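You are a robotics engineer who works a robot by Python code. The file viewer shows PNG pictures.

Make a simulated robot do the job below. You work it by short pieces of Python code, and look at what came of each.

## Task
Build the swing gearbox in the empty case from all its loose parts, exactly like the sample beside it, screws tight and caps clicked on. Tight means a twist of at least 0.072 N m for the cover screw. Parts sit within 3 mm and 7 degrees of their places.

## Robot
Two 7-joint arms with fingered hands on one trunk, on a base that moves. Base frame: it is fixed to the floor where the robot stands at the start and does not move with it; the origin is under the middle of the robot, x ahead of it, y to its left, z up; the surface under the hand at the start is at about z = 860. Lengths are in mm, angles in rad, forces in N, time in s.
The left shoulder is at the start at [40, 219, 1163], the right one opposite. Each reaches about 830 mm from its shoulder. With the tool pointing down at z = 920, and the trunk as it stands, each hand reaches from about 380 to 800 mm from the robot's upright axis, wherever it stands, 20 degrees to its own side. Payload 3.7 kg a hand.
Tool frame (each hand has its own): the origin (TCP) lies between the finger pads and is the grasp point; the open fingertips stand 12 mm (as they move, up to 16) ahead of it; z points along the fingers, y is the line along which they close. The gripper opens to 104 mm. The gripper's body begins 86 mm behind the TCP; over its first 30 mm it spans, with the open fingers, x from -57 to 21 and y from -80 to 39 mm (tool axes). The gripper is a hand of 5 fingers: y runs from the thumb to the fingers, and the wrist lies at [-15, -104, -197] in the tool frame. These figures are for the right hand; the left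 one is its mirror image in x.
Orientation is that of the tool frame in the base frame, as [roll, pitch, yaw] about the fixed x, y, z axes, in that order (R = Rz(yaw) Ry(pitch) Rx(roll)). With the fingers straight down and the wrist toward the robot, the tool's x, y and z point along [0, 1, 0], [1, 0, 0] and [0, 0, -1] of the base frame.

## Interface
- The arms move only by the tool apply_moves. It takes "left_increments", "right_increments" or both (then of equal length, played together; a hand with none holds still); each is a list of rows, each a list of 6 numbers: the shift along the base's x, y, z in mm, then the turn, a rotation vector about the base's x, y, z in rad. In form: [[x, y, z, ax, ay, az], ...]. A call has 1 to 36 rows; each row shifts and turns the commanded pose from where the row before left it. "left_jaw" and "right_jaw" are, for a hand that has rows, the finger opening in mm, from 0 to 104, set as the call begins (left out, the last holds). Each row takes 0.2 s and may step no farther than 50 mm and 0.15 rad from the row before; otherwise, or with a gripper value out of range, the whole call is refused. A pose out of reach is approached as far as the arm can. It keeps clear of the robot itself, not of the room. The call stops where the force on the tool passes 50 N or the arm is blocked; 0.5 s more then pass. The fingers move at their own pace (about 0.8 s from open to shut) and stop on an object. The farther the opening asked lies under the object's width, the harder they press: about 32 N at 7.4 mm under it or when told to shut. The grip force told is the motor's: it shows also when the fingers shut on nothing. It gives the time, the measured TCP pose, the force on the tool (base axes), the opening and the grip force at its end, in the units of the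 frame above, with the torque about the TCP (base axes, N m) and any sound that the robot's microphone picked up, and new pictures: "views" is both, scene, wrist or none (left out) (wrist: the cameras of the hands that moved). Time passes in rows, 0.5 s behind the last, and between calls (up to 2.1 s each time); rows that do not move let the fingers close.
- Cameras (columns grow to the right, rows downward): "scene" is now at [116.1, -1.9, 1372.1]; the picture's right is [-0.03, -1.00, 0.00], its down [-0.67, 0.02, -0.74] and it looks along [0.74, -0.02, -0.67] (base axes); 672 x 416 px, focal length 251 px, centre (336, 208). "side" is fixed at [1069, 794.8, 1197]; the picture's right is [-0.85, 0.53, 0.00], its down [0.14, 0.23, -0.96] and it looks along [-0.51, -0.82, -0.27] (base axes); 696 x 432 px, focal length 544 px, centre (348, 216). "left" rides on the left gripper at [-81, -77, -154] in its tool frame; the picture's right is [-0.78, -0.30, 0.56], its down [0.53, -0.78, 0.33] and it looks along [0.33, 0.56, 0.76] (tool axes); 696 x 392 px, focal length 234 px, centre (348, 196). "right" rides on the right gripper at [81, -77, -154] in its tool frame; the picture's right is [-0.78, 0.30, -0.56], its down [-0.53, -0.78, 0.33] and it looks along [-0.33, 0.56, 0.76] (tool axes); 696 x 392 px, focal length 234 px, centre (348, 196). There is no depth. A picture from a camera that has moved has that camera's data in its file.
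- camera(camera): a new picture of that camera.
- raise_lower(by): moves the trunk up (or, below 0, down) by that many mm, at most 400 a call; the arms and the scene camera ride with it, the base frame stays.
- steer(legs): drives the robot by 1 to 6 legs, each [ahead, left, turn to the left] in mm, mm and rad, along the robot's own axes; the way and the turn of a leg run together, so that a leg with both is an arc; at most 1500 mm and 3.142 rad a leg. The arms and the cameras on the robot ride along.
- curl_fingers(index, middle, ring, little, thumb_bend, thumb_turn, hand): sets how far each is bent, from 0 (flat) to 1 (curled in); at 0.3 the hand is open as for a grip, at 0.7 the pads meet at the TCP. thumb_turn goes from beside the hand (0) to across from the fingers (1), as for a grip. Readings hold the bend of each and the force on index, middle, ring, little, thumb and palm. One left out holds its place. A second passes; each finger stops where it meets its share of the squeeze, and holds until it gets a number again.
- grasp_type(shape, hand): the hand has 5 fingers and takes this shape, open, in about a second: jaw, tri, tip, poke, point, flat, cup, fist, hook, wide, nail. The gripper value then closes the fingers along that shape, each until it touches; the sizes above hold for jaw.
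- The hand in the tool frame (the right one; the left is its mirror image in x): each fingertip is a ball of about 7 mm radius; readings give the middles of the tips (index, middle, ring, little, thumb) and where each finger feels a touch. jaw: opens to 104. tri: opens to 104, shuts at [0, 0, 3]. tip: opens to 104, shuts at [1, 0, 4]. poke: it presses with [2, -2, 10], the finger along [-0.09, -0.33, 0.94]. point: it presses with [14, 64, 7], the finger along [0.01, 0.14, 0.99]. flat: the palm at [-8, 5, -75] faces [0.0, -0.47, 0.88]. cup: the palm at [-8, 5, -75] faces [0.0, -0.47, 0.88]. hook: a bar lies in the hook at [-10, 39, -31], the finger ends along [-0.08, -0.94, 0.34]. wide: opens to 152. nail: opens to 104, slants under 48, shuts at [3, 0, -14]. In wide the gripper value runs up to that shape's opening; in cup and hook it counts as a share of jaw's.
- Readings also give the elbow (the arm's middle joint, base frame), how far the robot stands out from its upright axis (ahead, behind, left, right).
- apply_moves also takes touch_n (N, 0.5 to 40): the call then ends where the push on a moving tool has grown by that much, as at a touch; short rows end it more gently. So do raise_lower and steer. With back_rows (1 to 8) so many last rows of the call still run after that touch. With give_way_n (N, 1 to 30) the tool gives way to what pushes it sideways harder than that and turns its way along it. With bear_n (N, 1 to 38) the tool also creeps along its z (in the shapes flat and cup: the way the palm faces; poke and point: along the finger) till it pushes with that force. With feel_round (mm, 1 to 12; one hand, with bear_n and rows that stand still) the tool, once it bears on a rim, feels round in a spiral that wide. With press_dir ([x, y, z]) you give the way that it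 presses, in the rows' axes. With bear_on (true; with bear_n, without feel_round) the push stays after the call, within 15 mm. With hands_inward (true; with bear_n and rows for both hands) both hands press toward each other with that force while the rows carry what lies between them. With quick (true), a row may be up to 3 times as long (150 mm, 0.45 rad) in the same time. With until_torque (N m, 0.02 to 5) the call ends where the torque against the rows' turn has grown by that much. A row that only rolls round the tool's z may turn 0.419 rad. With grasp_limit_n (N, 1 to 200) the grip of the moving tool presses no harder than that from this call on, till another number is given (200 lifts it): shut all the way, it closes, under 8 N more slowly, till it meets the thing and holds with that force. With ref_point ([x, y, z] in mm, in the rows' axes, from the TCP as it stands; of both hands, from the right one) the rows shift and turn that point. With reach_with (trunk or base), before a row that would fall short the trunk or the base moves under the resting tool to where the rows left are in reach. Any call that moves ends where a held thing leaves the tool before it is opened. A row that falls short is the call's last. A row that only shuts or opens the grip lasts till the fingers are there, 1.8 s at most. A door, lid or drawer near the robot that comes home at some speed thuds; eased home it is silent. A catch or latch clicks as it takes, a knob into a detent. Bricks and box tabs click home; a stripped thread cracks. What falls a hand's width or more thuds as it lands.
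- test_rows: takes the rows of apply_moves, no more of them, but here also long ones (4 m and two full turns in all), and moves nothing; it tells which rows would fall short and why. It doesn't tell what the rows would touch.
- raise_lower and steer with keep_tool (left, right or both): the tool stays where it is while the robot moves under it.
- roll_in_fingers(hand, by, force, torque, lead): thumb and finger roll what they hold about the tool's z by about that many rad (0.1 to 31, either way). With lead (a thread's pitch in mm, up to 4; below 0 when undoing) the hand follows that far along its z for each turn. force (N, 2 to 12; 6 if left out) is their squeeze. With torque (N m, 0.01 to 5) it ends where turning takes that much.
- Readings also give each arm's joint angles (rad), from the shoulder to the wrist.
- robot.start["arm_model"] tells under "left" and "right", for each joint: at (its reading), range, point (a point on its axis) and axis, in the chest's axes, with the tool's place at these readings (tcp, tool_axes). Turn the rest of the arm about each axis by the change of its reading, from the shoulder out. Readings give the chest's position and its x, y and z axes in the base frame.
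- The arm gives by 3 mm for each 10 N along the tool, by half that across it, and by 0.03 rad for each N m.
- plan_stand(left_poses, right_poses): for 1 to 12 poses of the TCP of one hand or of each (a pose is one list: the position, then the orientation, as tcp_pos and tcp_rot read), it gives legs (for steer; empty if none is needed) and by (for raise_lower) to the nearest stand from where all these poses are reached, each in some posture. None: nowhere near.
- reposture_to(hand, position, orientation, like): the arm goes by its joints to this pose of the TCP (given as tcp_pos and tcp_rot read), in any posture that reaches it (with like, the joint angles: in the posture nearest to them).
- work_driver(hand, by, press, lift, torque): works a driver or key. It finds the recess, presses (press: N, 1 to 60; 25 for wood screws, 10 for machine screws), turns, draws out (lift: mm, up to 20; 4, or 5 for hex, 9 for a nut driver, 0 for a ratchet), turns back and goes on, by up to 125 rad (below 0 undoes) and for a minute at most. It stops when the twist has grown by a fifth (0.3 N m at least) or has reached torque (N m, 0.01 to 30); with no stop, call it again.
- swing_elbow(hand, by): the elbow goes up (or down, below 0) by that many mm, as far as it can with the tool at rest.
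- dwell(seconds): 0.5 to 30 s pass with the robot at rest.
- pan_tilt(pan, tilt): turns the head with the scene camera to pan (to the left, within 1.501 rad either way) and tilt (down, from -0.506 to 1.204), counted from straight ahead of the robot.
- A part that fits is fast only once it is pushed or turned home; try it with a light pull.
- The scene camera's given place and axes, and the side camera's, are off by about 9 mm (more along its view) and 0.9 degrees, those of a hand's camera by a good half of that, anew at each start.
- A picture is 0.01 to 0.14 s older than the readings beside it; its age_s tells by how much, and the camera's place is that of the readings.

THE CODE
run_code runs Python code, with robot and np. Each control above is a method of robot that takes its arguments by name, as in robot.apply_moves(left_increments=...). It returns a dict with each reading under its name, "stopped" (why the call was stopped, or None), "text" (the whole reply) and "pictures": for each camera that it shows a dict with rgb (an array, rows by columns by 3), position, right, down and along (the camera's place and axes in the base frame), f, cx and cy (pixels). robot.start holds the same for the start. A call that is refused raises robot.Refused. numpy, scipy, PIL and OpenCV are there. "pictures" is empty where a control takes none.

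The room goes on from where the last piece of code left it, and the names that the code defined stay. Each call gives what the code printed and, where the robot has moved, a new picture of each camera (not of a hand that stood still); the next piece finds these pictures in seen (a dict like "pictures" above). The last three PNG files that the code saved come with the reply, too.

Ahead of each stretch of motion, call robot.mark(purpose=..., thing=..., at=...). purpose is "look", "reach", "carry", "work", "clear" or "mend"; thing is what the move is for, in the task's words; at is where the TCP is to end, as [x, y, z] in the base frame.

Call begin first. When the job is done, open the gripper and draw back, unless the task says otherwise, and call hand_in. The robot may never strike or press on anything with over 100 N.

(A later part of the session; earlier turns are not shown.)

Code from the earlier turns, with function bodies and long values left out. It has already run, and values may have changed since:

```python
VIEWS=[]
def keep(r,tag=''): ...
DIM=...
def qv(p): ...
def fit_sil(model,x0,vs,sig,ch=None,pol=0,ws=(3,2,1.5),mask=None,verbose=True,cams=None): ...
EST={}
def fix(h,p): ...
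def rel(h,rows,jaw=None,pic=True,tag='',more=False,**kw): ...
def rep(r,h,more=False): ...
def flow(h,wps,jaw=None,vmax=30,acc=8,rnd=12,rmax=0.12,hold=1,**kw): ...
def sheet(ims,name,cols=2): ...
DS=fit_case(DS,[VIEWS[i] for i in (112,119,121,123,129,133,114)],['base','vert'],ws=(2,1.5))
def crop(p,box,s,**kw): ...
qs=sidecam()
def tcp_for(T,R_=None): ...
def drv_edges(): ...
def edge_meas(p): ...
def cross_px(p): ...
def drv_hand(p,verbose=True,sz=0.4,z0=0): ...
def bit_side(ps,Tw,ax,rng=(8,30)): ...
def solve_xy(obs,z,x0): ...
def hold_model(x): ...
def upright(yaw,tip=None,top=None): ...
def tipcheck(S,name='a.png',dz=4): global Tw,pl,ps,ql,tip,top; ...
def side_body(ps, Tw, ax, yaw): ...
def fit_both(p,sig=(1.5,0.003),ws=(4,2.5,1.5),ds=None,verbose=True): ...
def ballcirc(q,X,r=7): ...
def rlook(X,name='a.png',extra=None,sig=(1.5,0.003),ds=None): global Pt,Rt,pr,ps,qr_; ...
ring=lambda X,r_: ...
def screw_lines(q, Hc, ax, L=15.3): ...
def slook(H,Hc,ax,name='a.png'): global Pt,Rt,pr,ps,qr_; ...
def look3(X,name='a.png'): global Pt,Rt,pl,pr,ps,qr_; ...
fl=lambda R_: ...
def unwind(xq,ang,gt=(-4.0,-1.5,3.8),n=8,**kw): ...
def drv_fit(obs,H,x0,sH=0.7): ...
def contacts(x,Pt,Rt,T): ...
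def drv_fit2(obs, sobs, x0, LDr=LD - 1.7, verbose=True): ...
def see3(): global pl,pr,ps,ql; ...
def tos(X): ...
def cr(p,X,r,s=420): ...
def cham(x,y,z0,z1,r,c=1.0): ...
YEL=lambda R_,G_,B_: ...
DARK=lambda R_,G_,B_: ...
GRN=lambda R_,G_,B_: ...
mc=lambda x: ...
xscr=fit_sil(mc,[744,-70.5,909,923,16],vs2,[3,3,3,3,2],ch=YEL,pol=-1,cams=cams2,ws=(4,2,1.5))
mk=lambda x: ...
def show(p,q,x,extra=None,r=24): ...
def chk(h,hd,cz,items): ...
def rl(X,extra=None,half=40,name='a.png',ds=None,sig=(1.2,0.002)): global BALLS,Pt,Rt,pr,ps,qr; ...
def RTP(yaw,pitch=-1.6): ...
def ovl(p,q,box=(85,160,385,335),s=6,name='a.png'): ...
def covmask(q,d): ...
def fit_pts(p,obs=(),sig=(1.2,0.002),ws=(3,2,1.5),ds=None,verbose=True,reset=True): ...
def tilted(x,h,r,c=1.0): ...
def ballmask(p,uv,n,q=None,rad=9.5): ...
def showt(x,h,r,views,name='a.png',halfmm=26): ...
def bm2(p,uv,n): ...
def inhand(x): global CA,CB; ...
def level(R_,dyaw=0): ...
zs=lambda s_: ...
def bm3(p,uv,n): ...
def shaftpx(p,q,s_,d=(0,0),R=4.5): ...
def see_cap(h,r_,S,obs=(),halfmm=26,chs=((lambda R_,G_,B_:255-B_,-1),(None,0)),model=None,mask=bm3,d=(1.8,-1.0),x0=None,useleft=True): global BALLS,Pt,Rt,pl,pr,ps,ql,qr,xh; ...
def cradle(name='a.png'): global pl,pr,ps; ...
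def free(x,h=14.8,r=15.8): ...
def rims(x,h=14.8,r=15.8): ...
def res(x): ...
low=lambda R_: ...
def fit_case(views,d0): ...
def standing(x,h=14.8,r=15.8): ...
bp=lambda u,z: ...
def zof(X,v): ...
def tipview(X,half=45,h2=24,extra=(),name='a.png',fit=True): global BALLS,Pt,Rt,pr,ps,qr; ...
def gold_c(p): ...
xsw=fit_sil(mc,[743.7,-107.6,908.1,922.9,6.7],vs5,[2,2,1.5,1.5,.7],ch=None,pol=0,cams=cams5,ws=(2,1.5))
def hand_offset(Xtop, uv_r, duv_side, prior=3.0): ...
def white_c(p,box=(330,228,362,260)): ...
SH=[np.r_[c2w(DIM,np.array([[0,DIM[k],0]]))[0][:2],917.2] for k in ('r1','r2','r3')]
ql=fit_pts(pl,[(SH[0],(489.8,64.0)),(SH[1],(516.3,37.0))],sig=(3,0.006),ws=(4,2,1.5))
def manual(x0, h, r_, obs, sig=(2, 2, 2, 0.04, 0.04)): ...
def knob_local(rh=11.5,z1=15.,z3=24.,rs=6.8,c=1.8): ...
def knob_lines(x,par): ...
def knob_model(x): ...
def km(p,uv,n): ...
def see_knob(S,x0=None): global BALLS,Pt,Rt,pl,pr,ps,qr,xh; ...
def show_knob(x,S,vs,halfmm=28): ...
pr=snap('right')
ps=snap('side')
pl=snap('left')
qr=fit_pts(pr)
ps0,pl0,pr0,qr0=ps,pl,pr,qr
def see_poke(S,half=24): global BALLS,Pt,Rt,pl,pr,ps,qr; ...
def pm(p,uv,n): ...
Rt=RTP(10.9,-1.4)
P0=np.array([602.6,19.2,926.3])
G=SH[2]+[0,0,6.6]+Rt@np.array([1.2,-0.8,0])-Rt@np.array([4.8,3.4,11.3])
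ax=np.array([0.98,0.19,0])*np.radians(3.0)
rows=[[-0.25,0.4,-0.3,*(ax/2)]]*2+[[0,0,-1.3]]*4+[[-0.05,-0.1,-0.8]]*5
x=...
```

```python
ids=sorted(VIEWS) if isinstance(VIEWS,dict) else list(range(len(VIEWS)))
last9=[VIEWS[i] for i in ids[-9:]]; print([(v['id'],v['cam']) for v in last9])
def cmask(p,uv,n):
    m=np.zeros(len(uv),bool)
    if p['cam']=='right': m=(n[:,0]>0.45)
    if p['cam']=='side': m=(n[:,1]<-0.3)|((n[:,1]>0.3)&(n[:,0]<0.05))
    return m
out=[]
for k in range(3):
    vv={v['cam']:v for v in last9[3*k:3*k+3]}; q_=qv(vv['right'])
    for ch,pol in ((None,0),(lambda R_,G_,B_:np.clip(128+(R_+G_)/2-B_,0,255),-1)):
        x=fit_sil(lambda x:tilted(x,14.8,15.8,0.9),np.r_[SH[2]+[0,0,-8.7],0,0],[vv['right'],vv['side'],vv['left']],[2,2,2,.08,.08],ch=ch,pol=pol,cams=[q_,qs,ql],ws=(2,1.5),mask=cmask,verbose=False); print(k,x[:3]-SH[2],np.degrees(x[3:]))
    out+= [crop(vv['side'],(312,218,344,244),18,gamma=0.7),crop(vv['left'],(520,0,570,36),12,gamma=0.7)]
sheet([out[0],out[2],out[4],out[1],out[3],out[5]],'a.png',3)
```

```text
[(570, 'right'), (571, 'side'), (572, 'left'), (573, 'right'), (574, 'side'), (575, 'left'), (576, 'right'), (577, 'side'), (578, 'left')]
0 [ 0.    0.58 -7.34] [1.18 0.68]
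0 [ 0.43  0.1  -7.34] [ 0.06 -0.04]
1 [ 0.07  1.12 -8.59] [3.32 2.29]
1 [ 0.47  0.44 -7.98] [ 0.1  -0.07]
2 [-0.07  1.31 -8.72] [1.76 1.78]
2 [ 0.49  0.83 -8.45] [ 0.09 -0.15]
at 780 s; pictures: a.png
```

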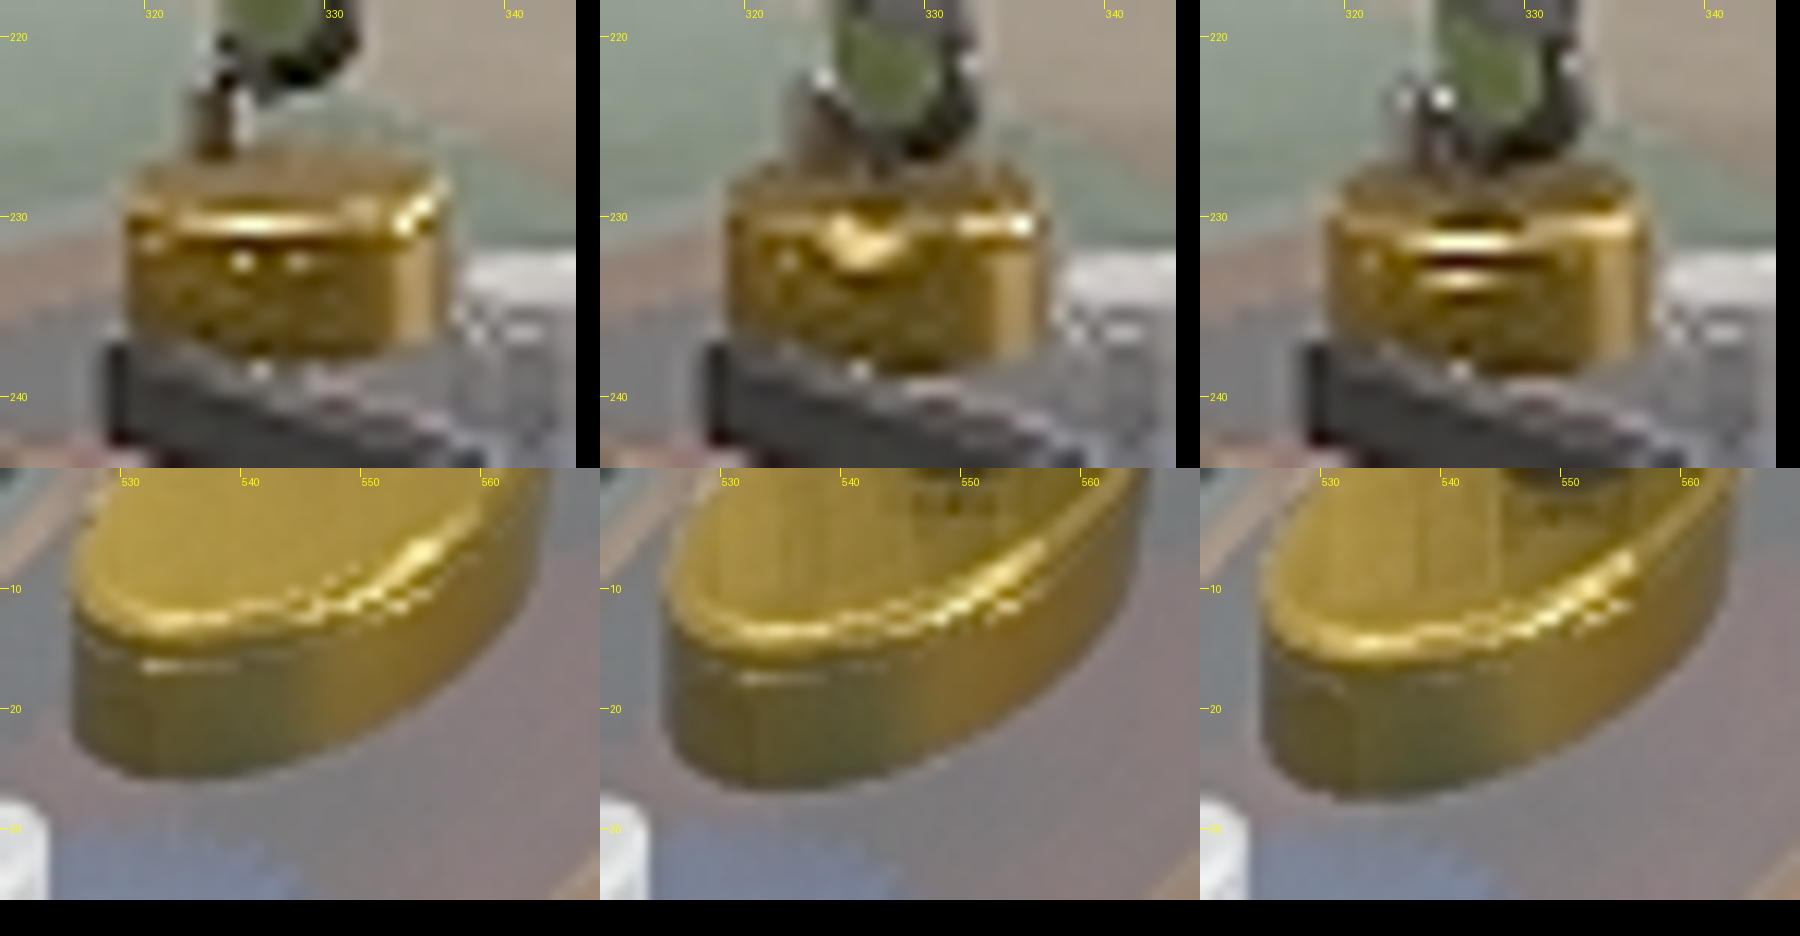

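```python
r=rel('right',[[0.05,-0.15,-0.6]]*5,pic=False,touch_n=6,more=True)
see_poke(SH[2],30)
def crank_fit():
    for ch,pol in ((None,0),(lambda R_,G_,B_:np.clip(128+(R_+G_)/2-B_,0,255),-1)):
        x=fit_sil(lambda x:tilted(x,14.8,15.8,0.9),np.r_[SH[2]+[0,0,-8.7],0,0],[pr,ps,pl],[2,2,2,.08,.08],ch=ch,pol=pol,cams=[qr,qs,ql],ws=(2,1.5),mask=cmask,verbose=False); print(x[:3]-SH[2],np.degrees(x[3:]))
crank_fit()
```

```text
right t 781.6 stop stopped in row 5 (right hand): the force on the tool changed by as much as was asked; the commanded pose now lies on the row's line, as far along as the tool got tcp [606.7 -15.6 933.1] rot [ 3.78 -1.45 11.29] F [-3.6, 1.2, 3.4] M [0.03, -0.01, 0.02] gap 0.3 grip 0.0 ff [5.8, 0.0, 0.1, 0.0, 0.1, 0.0] tips [2.5, 2.3, 2.8] [6.2, -3.5, -40.9]
  tips [[2.5, 2.3, 2.8], [-9.3, -3.4, -46.5], [-25.0, -7.4, -54.8], [-37.3, -9.1, -61.5], [6.2, -3.5, -40.9]] q [1.206, 1.393, -1.491, 2.22, 0.663, -1.216, 1.52]
  extra {'right_touch': [[1.6, 5.3, 6.6], None, None, None, None], 'stopped in row 5 (right hand)': "the force on the tool changed by as much as was asked; the commanded pose now lies on the row's line, as far along as the tool got"}
   est [606.7 -15.6 933.1] [ 3.78 -1.45 11.29] cmd [608.24 -16.57 928.06]
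fix right [606.39 -15.49 932.13] [ 3.77 -1.39 11.23]
ball - shaft top [-4.  -0.3 12.4] touch [array([-0.8, -0.4,  8.6])]
[ 0.09  1.32 -9.03] [1.92 1.92]
[ 0.54  0.81 -8.57] [ 0.15 -0.08]
at 782 s; pictures: scene, side, a.png
```

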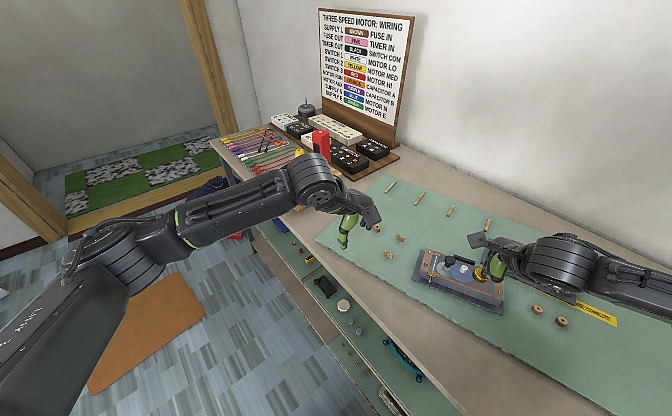

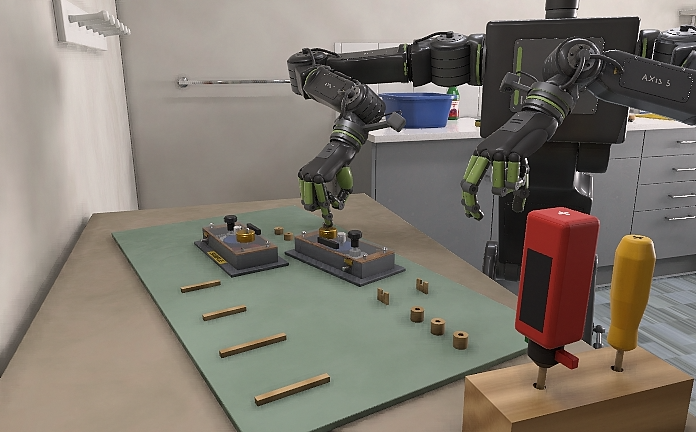

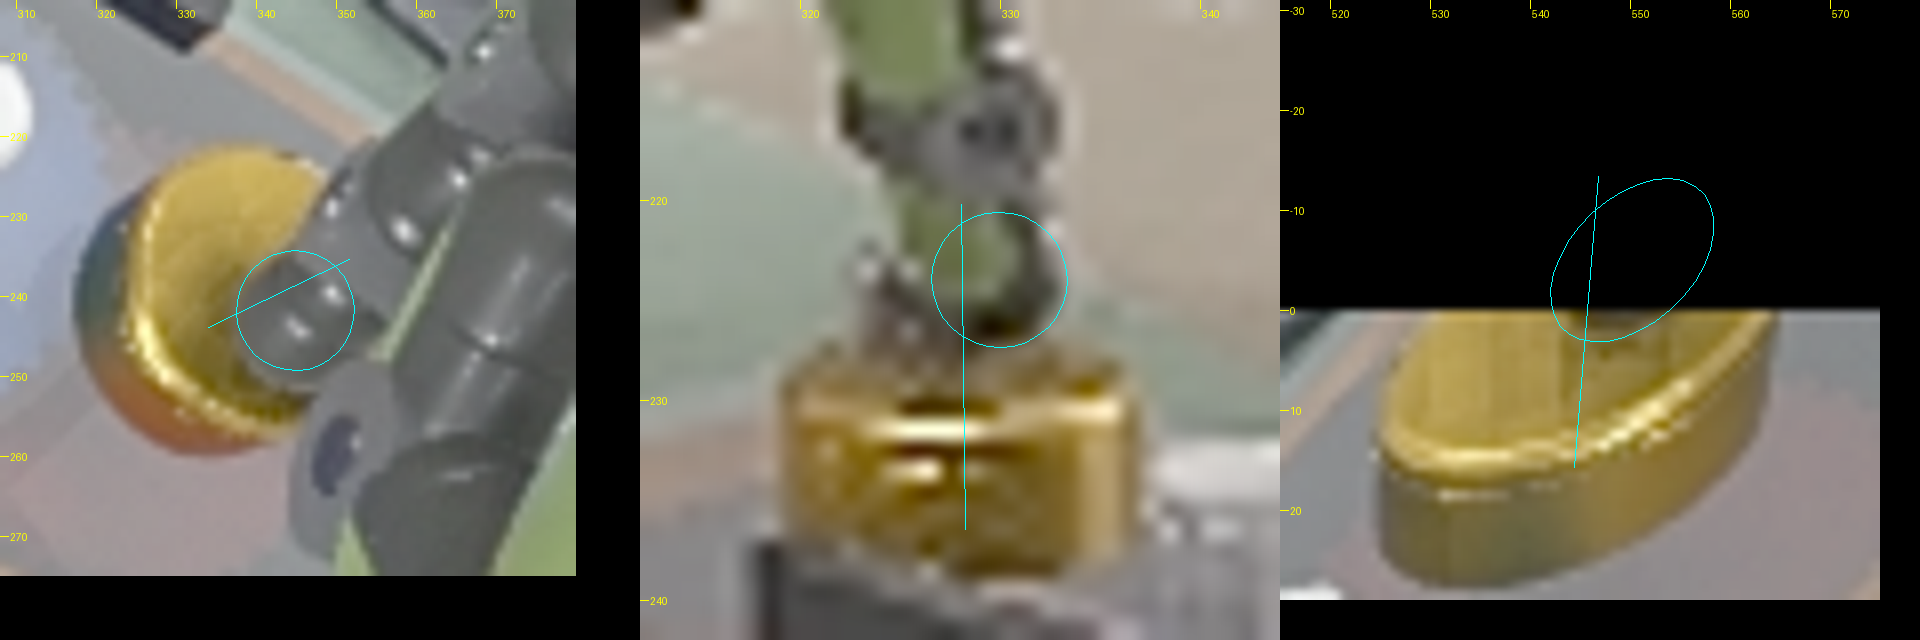

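```python
print(r['text'][:2500])
print(xscr, xsw, DS, DIM)
sheet([crop(ps,(312,216,372,262),15,gamma=0.7),crop(ps,(215,208,275,254),15,gamma=0.7)],'a.png',2)
```

```text
clock: 781.6
left_tcp_pos: [481.7, 257.2, 1000.9]
left_tcp_rot: [3.137, -0.002, 1.484]
left_contact_force: [-1.0, 0.1, 0.2]
left_moment: [0.0, -0.01, 0.01]
left_finger_gap: 65.6
left_grasp_force: 0.1
left_shape: tri
left_bend: [0.45, 0.45, 0.95, 0.96, 0.44, 0.99]
left_finger forces: [0.0, 0.1, 0.0, 0.1, 0.0, 0.0]
left_fingertips: [[-9.3, 39.1, 4.5], [9.1, 38.2, 4.6], [24.8, -7.3, -55.3], [36.2, -8.5, -61.8], [-0.4, -39.9, 3.3]]
left_joint angles: [1.288, 0.295, -1.255, 1.689, 0.972, -1.274, 0.576]
left_elbow: [139.2, 439.5, 1128.9]
right_tcp_pos: [606.7, -15.6, 933.1]
right_tcp_rot: [3.11, -0.063, 1.769]
right_contact_force: [-3.6, 1.2, 3.4]
right_moment: [0.03, -0.01, 0.02]
right_finger_gap: 0.3
right_grasp_force: 0.0
right_shape: poke
right_bend: [0.7, 0.93, 0.95, 0.96, 1.0, 1.0]
right_finger forces: [5.8, 0.0, 0.1, 0.0, 0.1, 0.0]
right_fingertips: [[2.5, 2.3, 2.8], [-9.3, -3.4, -46.5], [-25.0, -7.4, -54.8], [-37.3, -9.1, -61.5], [6.2, -3.5, -40.9]]
right_touch: [[1.6, 5.3, 6.6], -, -, -, -]
right_joint angles: [1.206, 1.393, -1.491, 2.22, 0.663, -1.216, 1.52]
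right_elbow: [464.3, -346.3, 1185.3]
right joints allow a turn about the tool's z of: [1.745, -4.014]
trunk travel left (down, up): [-446.0, 25.0]
robot x, y, heading: [52.3, 1.6, 0.663]
stands out: [560.0, 310.0, 358.0, 596.0]
chest position: [54.3, 0.5, 1208.4]
chest axes: [[0.7895, 0.6138, -0.0013], [-0.6138, 0.7895, 0.0009], [0.0016, 0.0001, 1.0]]
head pan, tilt: [-0.031, 0.733]
stopped in row 5 (right hand): the force on the tool changed by as much as was asked; the commanded pose now lies on the row's line, as far along as the tool got
[743.21 -70.52 908.12 922.87  15.36] [ 743.04 -107.6   908.16  922.92    6.87] {'cx': np.float64(743.7608794962323), 'cy': np.float64(-109.67105671059511), 'th': np.float64(-3.1369125482266833), 'zt': np.float64(900.9947952337942), 'hw': np.float64(36.94909729192958), 'hl': np.float64(90.1028469621514), 'ihw': np.float64(33.065695904913056), 'ihl': np.float64(72.21108228699676), 'bw': np.float64(51.95297777734653), 'bl': np.float64(101.97257732193246), 'db': np.float64(26.62361921068815), 'dr': np.float64(21.081784033197614), 'r1': np.float64(33.021777758831675), 'r2': np.float64(-2.034331648125915), 'r3': np.float64(-39.07401637146323), 'ro': np.float64(9.350576397691272), 'ha': np.float64(22.01990824106054), 'hb': np.float64(81.06927806331159), 'hr': np.float64(2.70511869399114), 'df': 26.0} {'cx': np.float64(605.9095395846252), 'cy': np.float64(26.47098614464041), 'th': np.float64(0.16111818716701215), 'zt': np.float64(900.9947952337942), 'hw': np.float64(36.94909729192958), 'hl': np.float64(90.1028469621514), 'ihw': np.float64(33.065695904913056), 'ihl': np.float64(72.21108228699676), 'bw': np.float64(51.95297777734653), 'bl': np.float64(101.97257732193246), 'db': np.float64(26.62361921068815), 'dr': np.float64(21.081784033197614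), 'r1': np.float64(33.021777758831675), 'r2': np.float64(-2.034331648125915), 'r3': np.float64(-39.07401637146323), 'ro': np.float64(9.350576397691272), 'ha': np.float64(22.01990824106054), 'hb': np.float64(81.06927806331159), 'hr': np.float64(2.70511869399114), 'df': 26.0}
at 782 s; pictures: a.png
```

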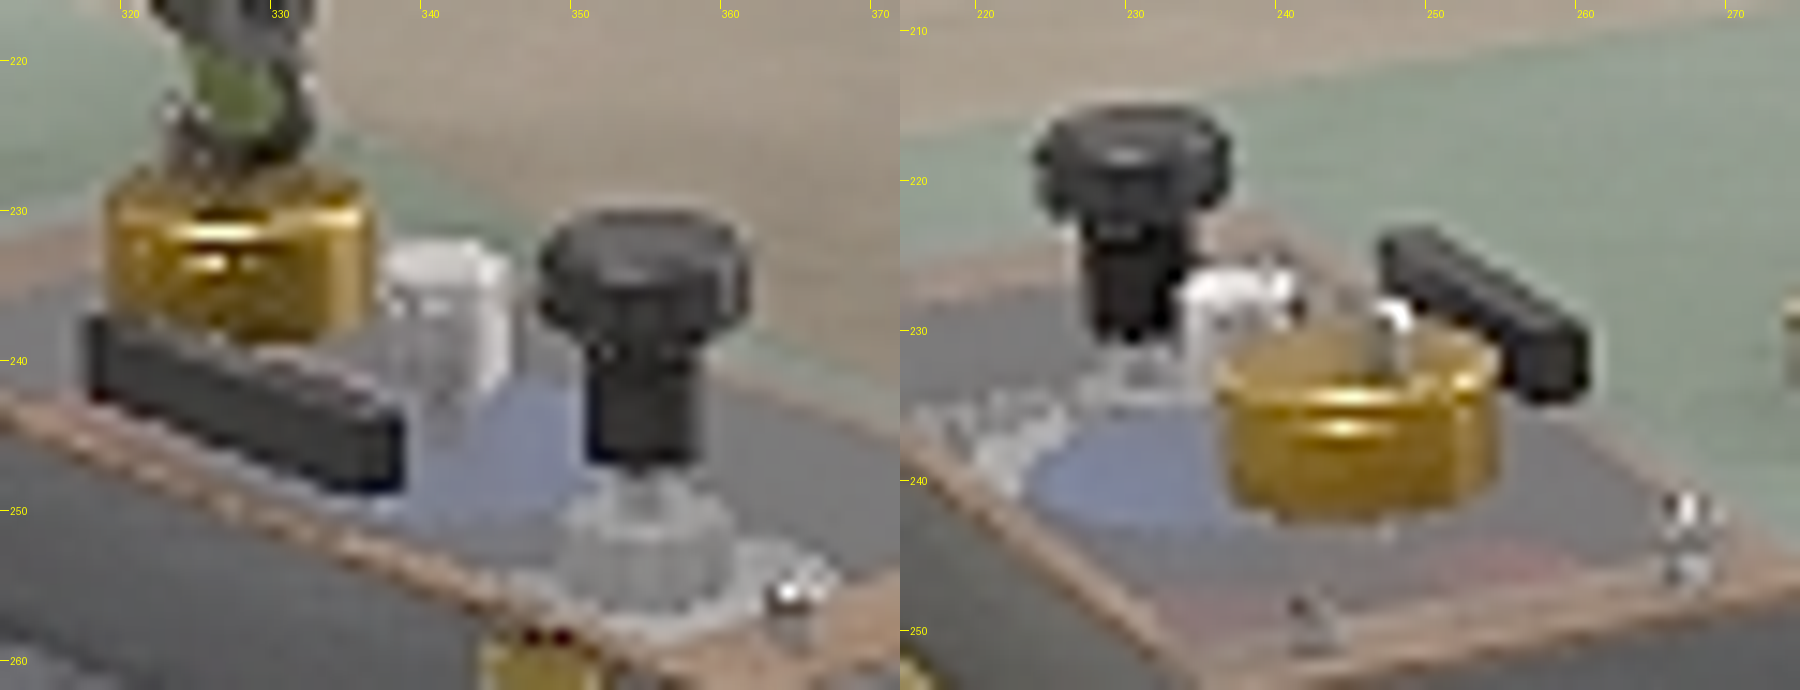

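```python
r=rel('right',[[-0.5,0,-0.3]]*2+[[-0.3,-0.1,-0.6]]*4+[[0,0,0]],pic=False,more=True)
see_poke(SH[2],30); crank_fit()
sheet([crop(ps,(312,216,344,244),20,gamma=0.7),crop(pl,(520,0,570,36),14,gamma=0.7)],'b.png',2)
```

```text
right t 783.1 stop None tcp [605.9 -15.  932.8] rot [ 3.82 -1.4  10.89] F [-1.2, -0.4, 11.3] M [0.09, -0.02, -0.02] gap 0.3 grip 0.1 ff [10.7, 0.1, 0.0, 0.1, 0.1, 0.0] tips [1.7, 1.2, 2.8] [6.2, -3.5, -40.9]
  tips [[1.7, 1.2, 2.8], [-9.3, -3.4, -46.5], [-25.0, -7.4, -54.8], [-37.3, -9.1, -61.5], [6.2, -3.5, -40.9]] q [1.203, 1.389, -1.489, 2.222, 0.66, -1.223, 1.529]
  extra {'right_touch': [[4.8, 4.6, 10.9], None, None, None, None]}
   est [604.19 -15.89 929.13] [ 3.77 -1.39 11.23] cmd [604.19 -15.89 929.13]
fix right [605.92 -15.52 932.13] [ 3.77 -1.52 10.76]
ball - shaft top [-5.3 -1.3 12.3] touch [array([-2.4,  2.9,  4.5])]
[ 0.11  0.86 -9.03] [1.49 1.67]
[ 0.36  0.53 -8.53] [0.29 0.17]
at 783 s; pictures: scene, side, a.png, b.png
```

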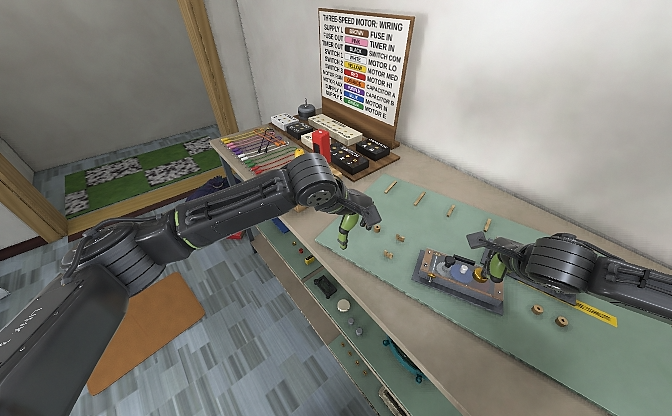

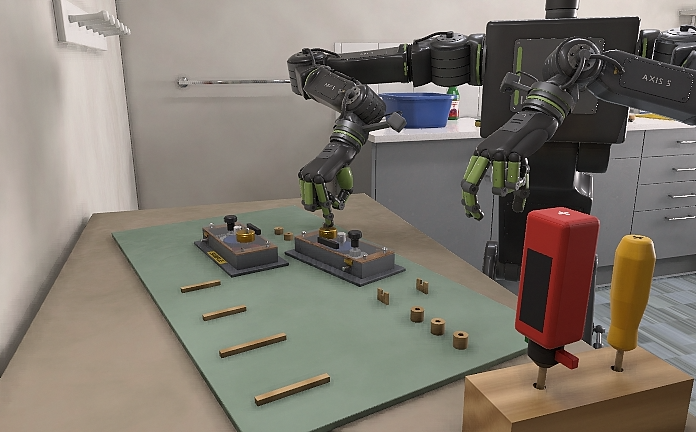

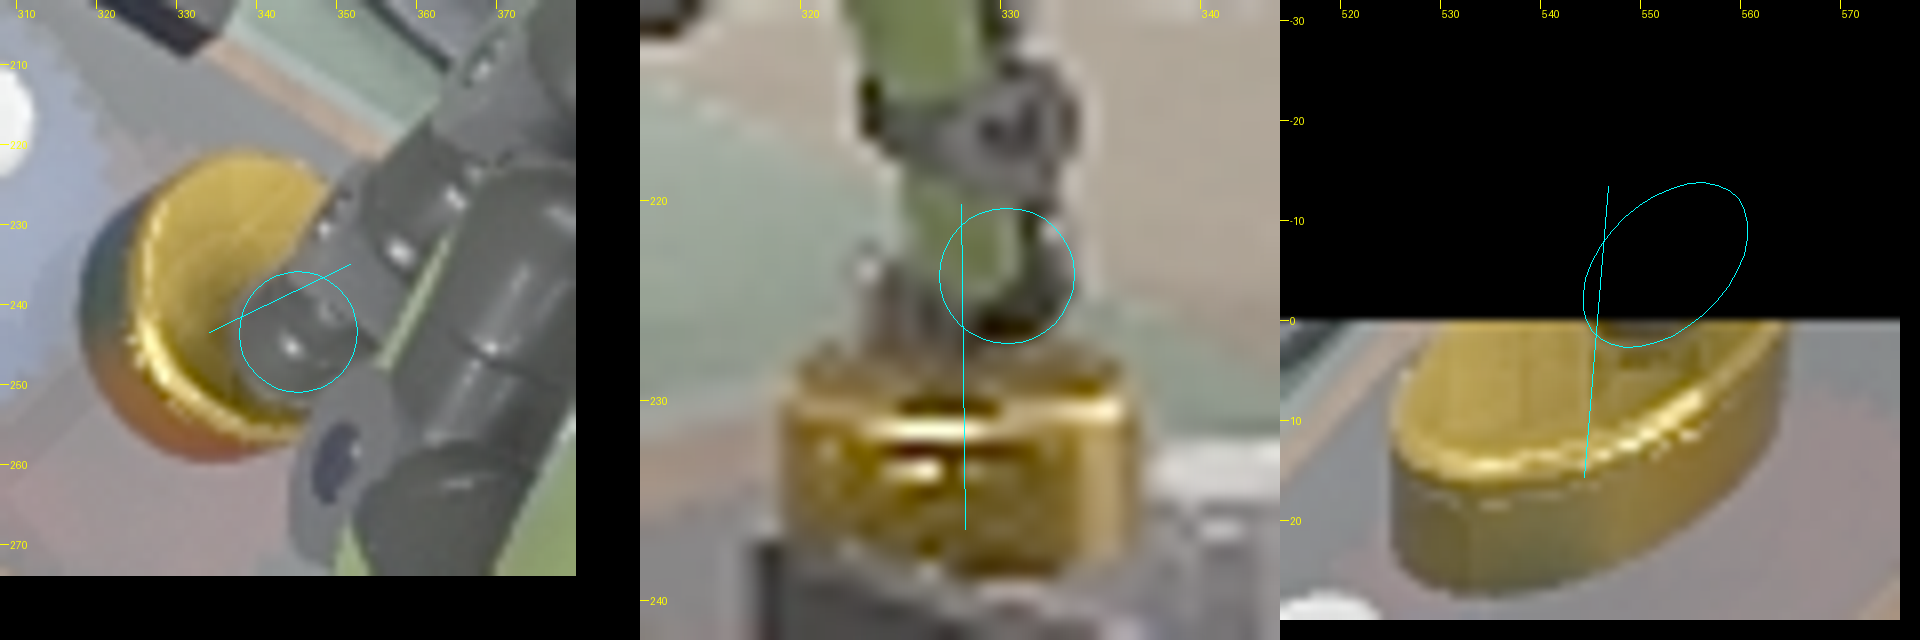

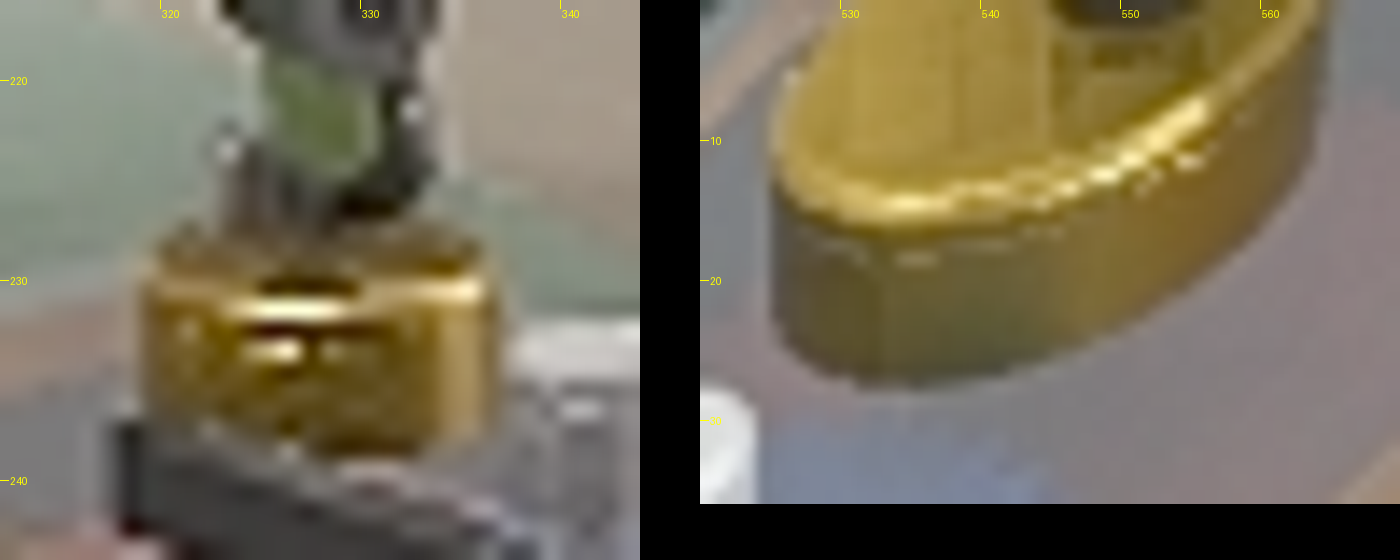

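```python
robot.mark(purpose='clear',thing='crank cap',at=[606,-15,948])
r=rel('right',[[0.3,0.8,3],[0.3,0.8,4],[0,0.3,6],[0,0,6],[0,0,3]],pic=False,more=True)
see_poke(SH[2],30); crank_fit()
sheet([crop(ps,(312,216,344,244),20,gamma=0.7),crop(ps0,(312,216,344,244),20,gamma=0.7),crop(ps,(229,220,261,248),20,gamma=0.7),crop(pl,(520,0,570,36),12,gamma=0.7),crop(pl0,(520,0,570,36),12,gamma=0.7)],'b.png',3)
```

```text
right t 784.5 stop None tcp [605.7 -15.  948.6] rot [ 3.55 -1.03 10.68] F [-0.7, -0.2, -0.1] M [0.01, 0.02, 0.01] gap 0.3 grip 0.0 ff [0.1, 0.0, 0.0, 0.0, 0.0, 0.0] tips [1.7, 1.2, 2.8] [6.2, -3.5, -40.9]
  tips [[1.7, 1.2, 2.8], [-9.3, -3.4, -46.5], [-25.0, -7.4, -54.8], [-37.3, -9.1, -61.5], [6.2, -3.5, -40.9]] q [1.234, 1.396, -1.456, 2.238, 0.721, -1.265, 1.496]
   est [605.7 -15.  948.6] [ 3.55 -1.03 10.68] cmd [606.52 -13.62 954.13]
fix right [605.16 -15.38 948.32] [ 3.54 -1.03 10.63]
ball - shaft top [-6.1 -1.2 28.5] touch [array([-3.3,  3. , 20.6])]
[ 0.04  0.81 -9.06] [1.49 1.67]
[ 0.36  0.22 -8.57] [0.16 0.08]
at 785 s; pictures: scene, right, side, a.png, b.png
```

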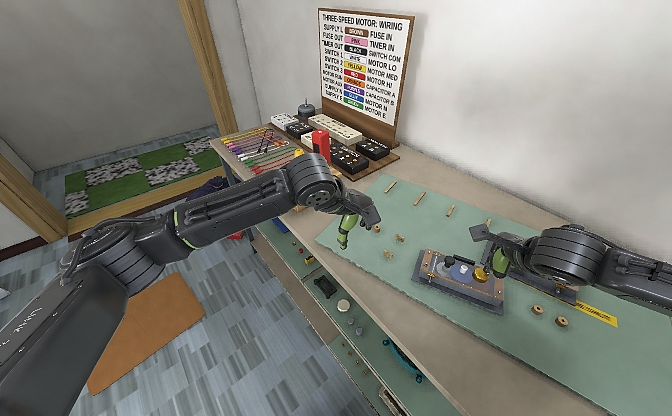

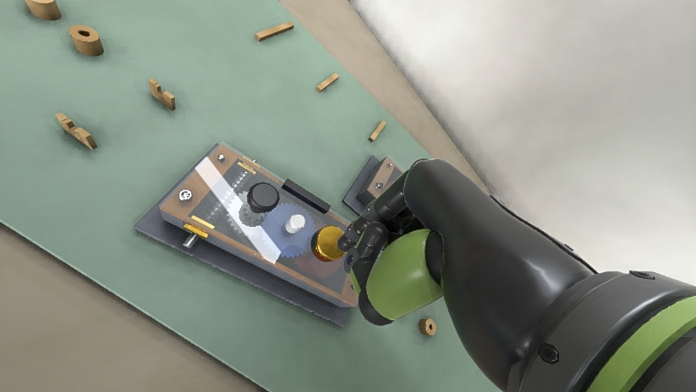

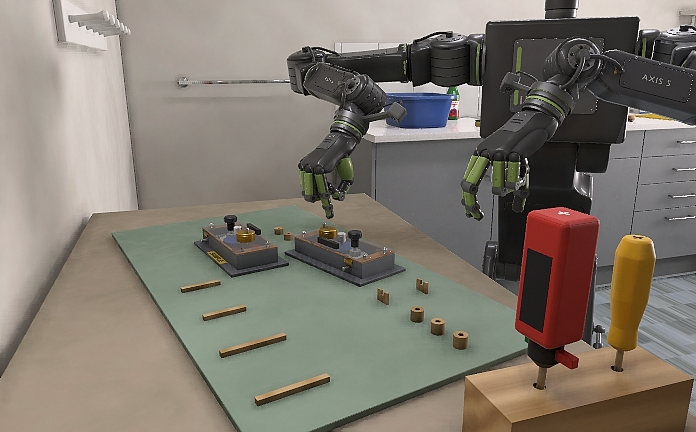

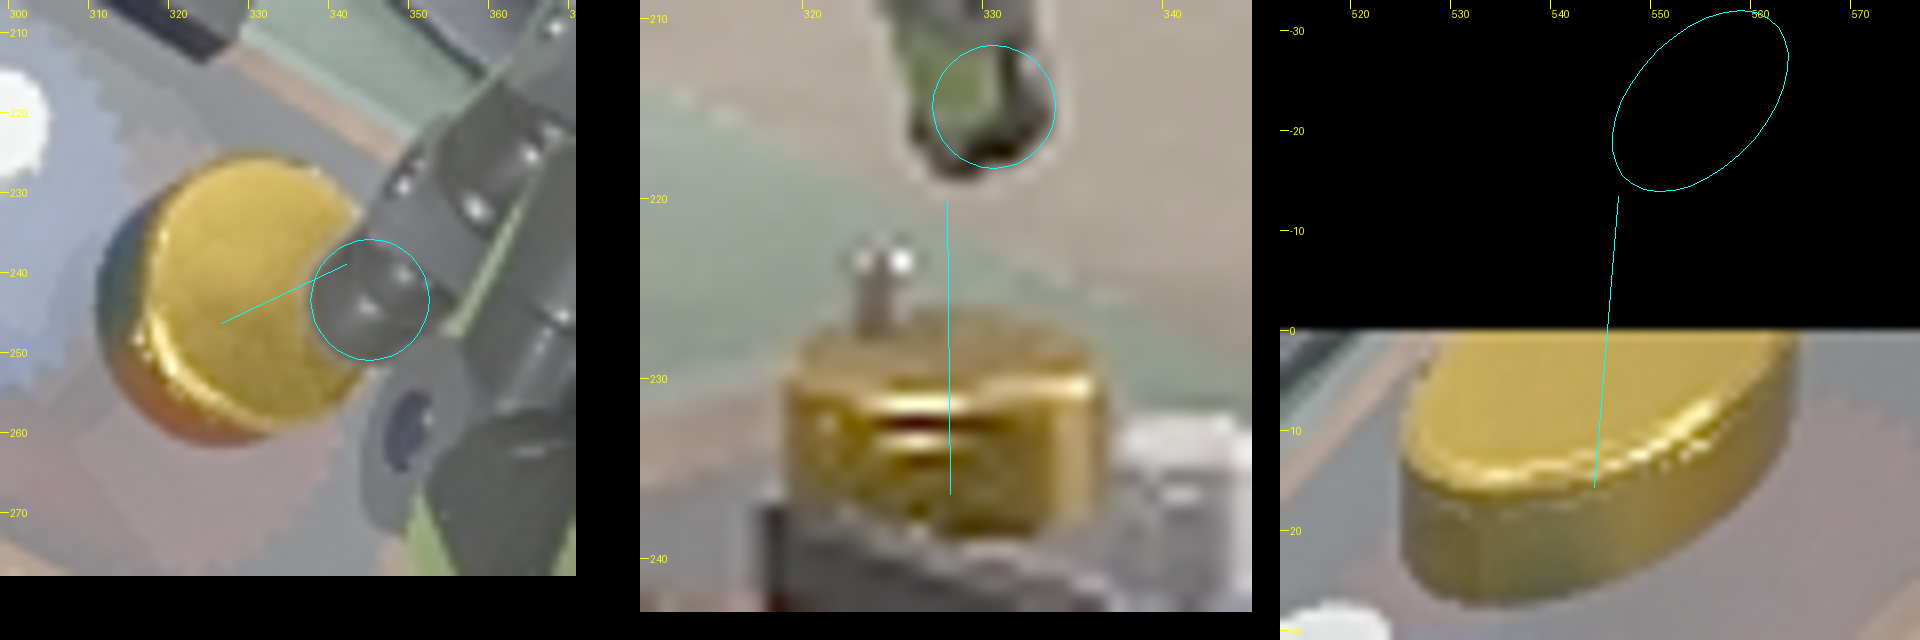

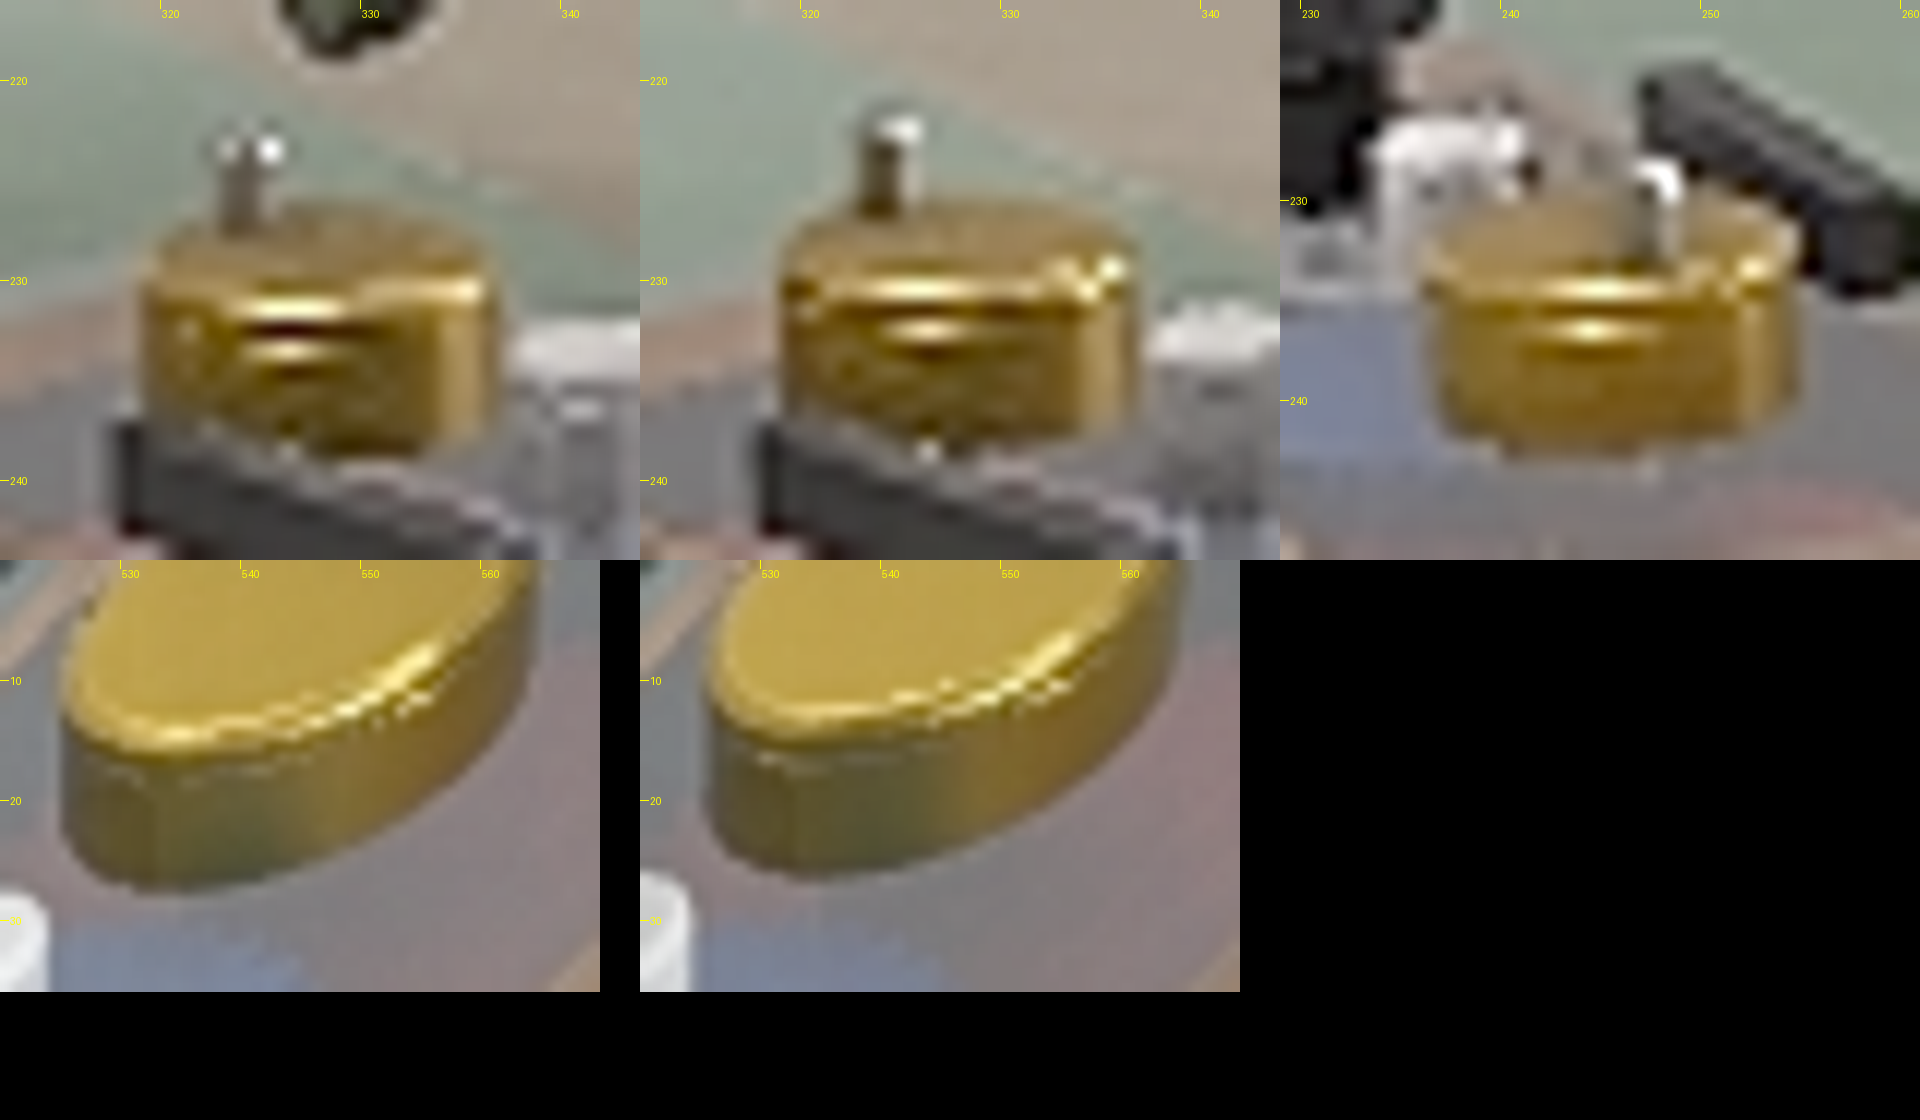

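```python
Rg=RTP(11,-1.6); CC=SH[2]+[0.3,0.3,0]
G=np.array([CC[0]+0.3,CC[1]+0.6,923.8]); print(G)
robot.mark(purpose='reach',thing='crank cap',at=[float(v) for v in G])
r=flow('right',[(np.array([G[0],G[1],958.]),Rg)],vmax=8,acc=4,pic=False,hold=0)
r=robot.grasp_type(shape='tri',hand='right'); keep(r); rep(r,'right',True)
r=flow('right',[(np.array([G[0],G[1],940.]),Rg)],jaw=46,vmax=6,acc=3,pic=False,hold=2)
Lc=[ring(CC+[0,0,5.7],15.8),ring(CC+[0,0,-9.1],15.8)]
tipview(CC+[0,0,10],half=45,h2=28,extra=Lc); fix('right',pr)
```

```text
[612.78 -11.2  923.8 ]
rows 3
right t 785.6 stop None tcp [613.3 -10.9 958.8] rot [ 0.03 -1.53 11.19] F [-0.6, 0.0, -0.2] M [-0.03, -0.01, 0.02] gap 0.3 grip 0.0 ff [0.1, 0.1, 0.0, 0.1, 0.0, 0.0] tips [1.6, -0.1, 2.9] [6.2, -3.5, -40.9]
   est [613.04 -11.05 958.4 ] [ 0.09 -1.56 11.09] cmd [612.78 -11.2  958.  ]
right t 786.5 stop None tcp [613.2 -10.5 958.7] rot [ 0.03 -1.53 11.19] F [0.6, 0.0, 0.7] M [-0.02, 0.0, 0.01] gap 96.0 grip 0.1 ff [0.0, 0.0, 0.1, 0.0, 0.0, 0.0] tips [6.0, 56.7, 2.8] [0.8, -57.0, 2.4]
  tips [[6.0, 56.7, 2.8], [-8.9, 52.9, 5.1], [-25.0, -7.4, -54.8], [-37.3, -9.1, -61.5], [0.8, -57.0, 2.4]] q [1.265, 1.346, -1.44, 2.211, 0.745, -1.353, 1.44]
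rows 7
right t 788.3 stop None tcp [613.7 -10.7 940.7] rot [ 0.03 -1.53 11.19] F [-0.5, 1.5, 0.0] M [-0.02, 0.04, -0.02] gap 46.7 grip 0.1 ff [0.0, 0.0, 0.0, 0.0, 0.0, 0.0] tips [8.8, 30.7, 4.5] [0.3, -31.4, 2.9]
  extra {'left_mean force': [-0.06, 0.44, -0.38], 'right_mean force': [0.2, -0.18, -0.26]}
   est [613.24 -10.95 940.35] [ 0.09 -1.56 11.09] cmd [612.78 -11.2  940.  ]
view 588 n [51, 0] med 0.14 pts [] e [ 0.36 -0.24 -1.08] [-0.33  0.01 -0.66]
cam tcp [612.33 -11.03 940.09] balls rel [array([28.4, 15.4,  9.2]), array([30.7, -1.6, 10.4]), array([-30.9,  -5. ,   9.1])]
fix right [612.33 -11.03 940.09] [-0.03 -1.55 11.19]
at 788 s; pictures: scene, right, side, a.png
```

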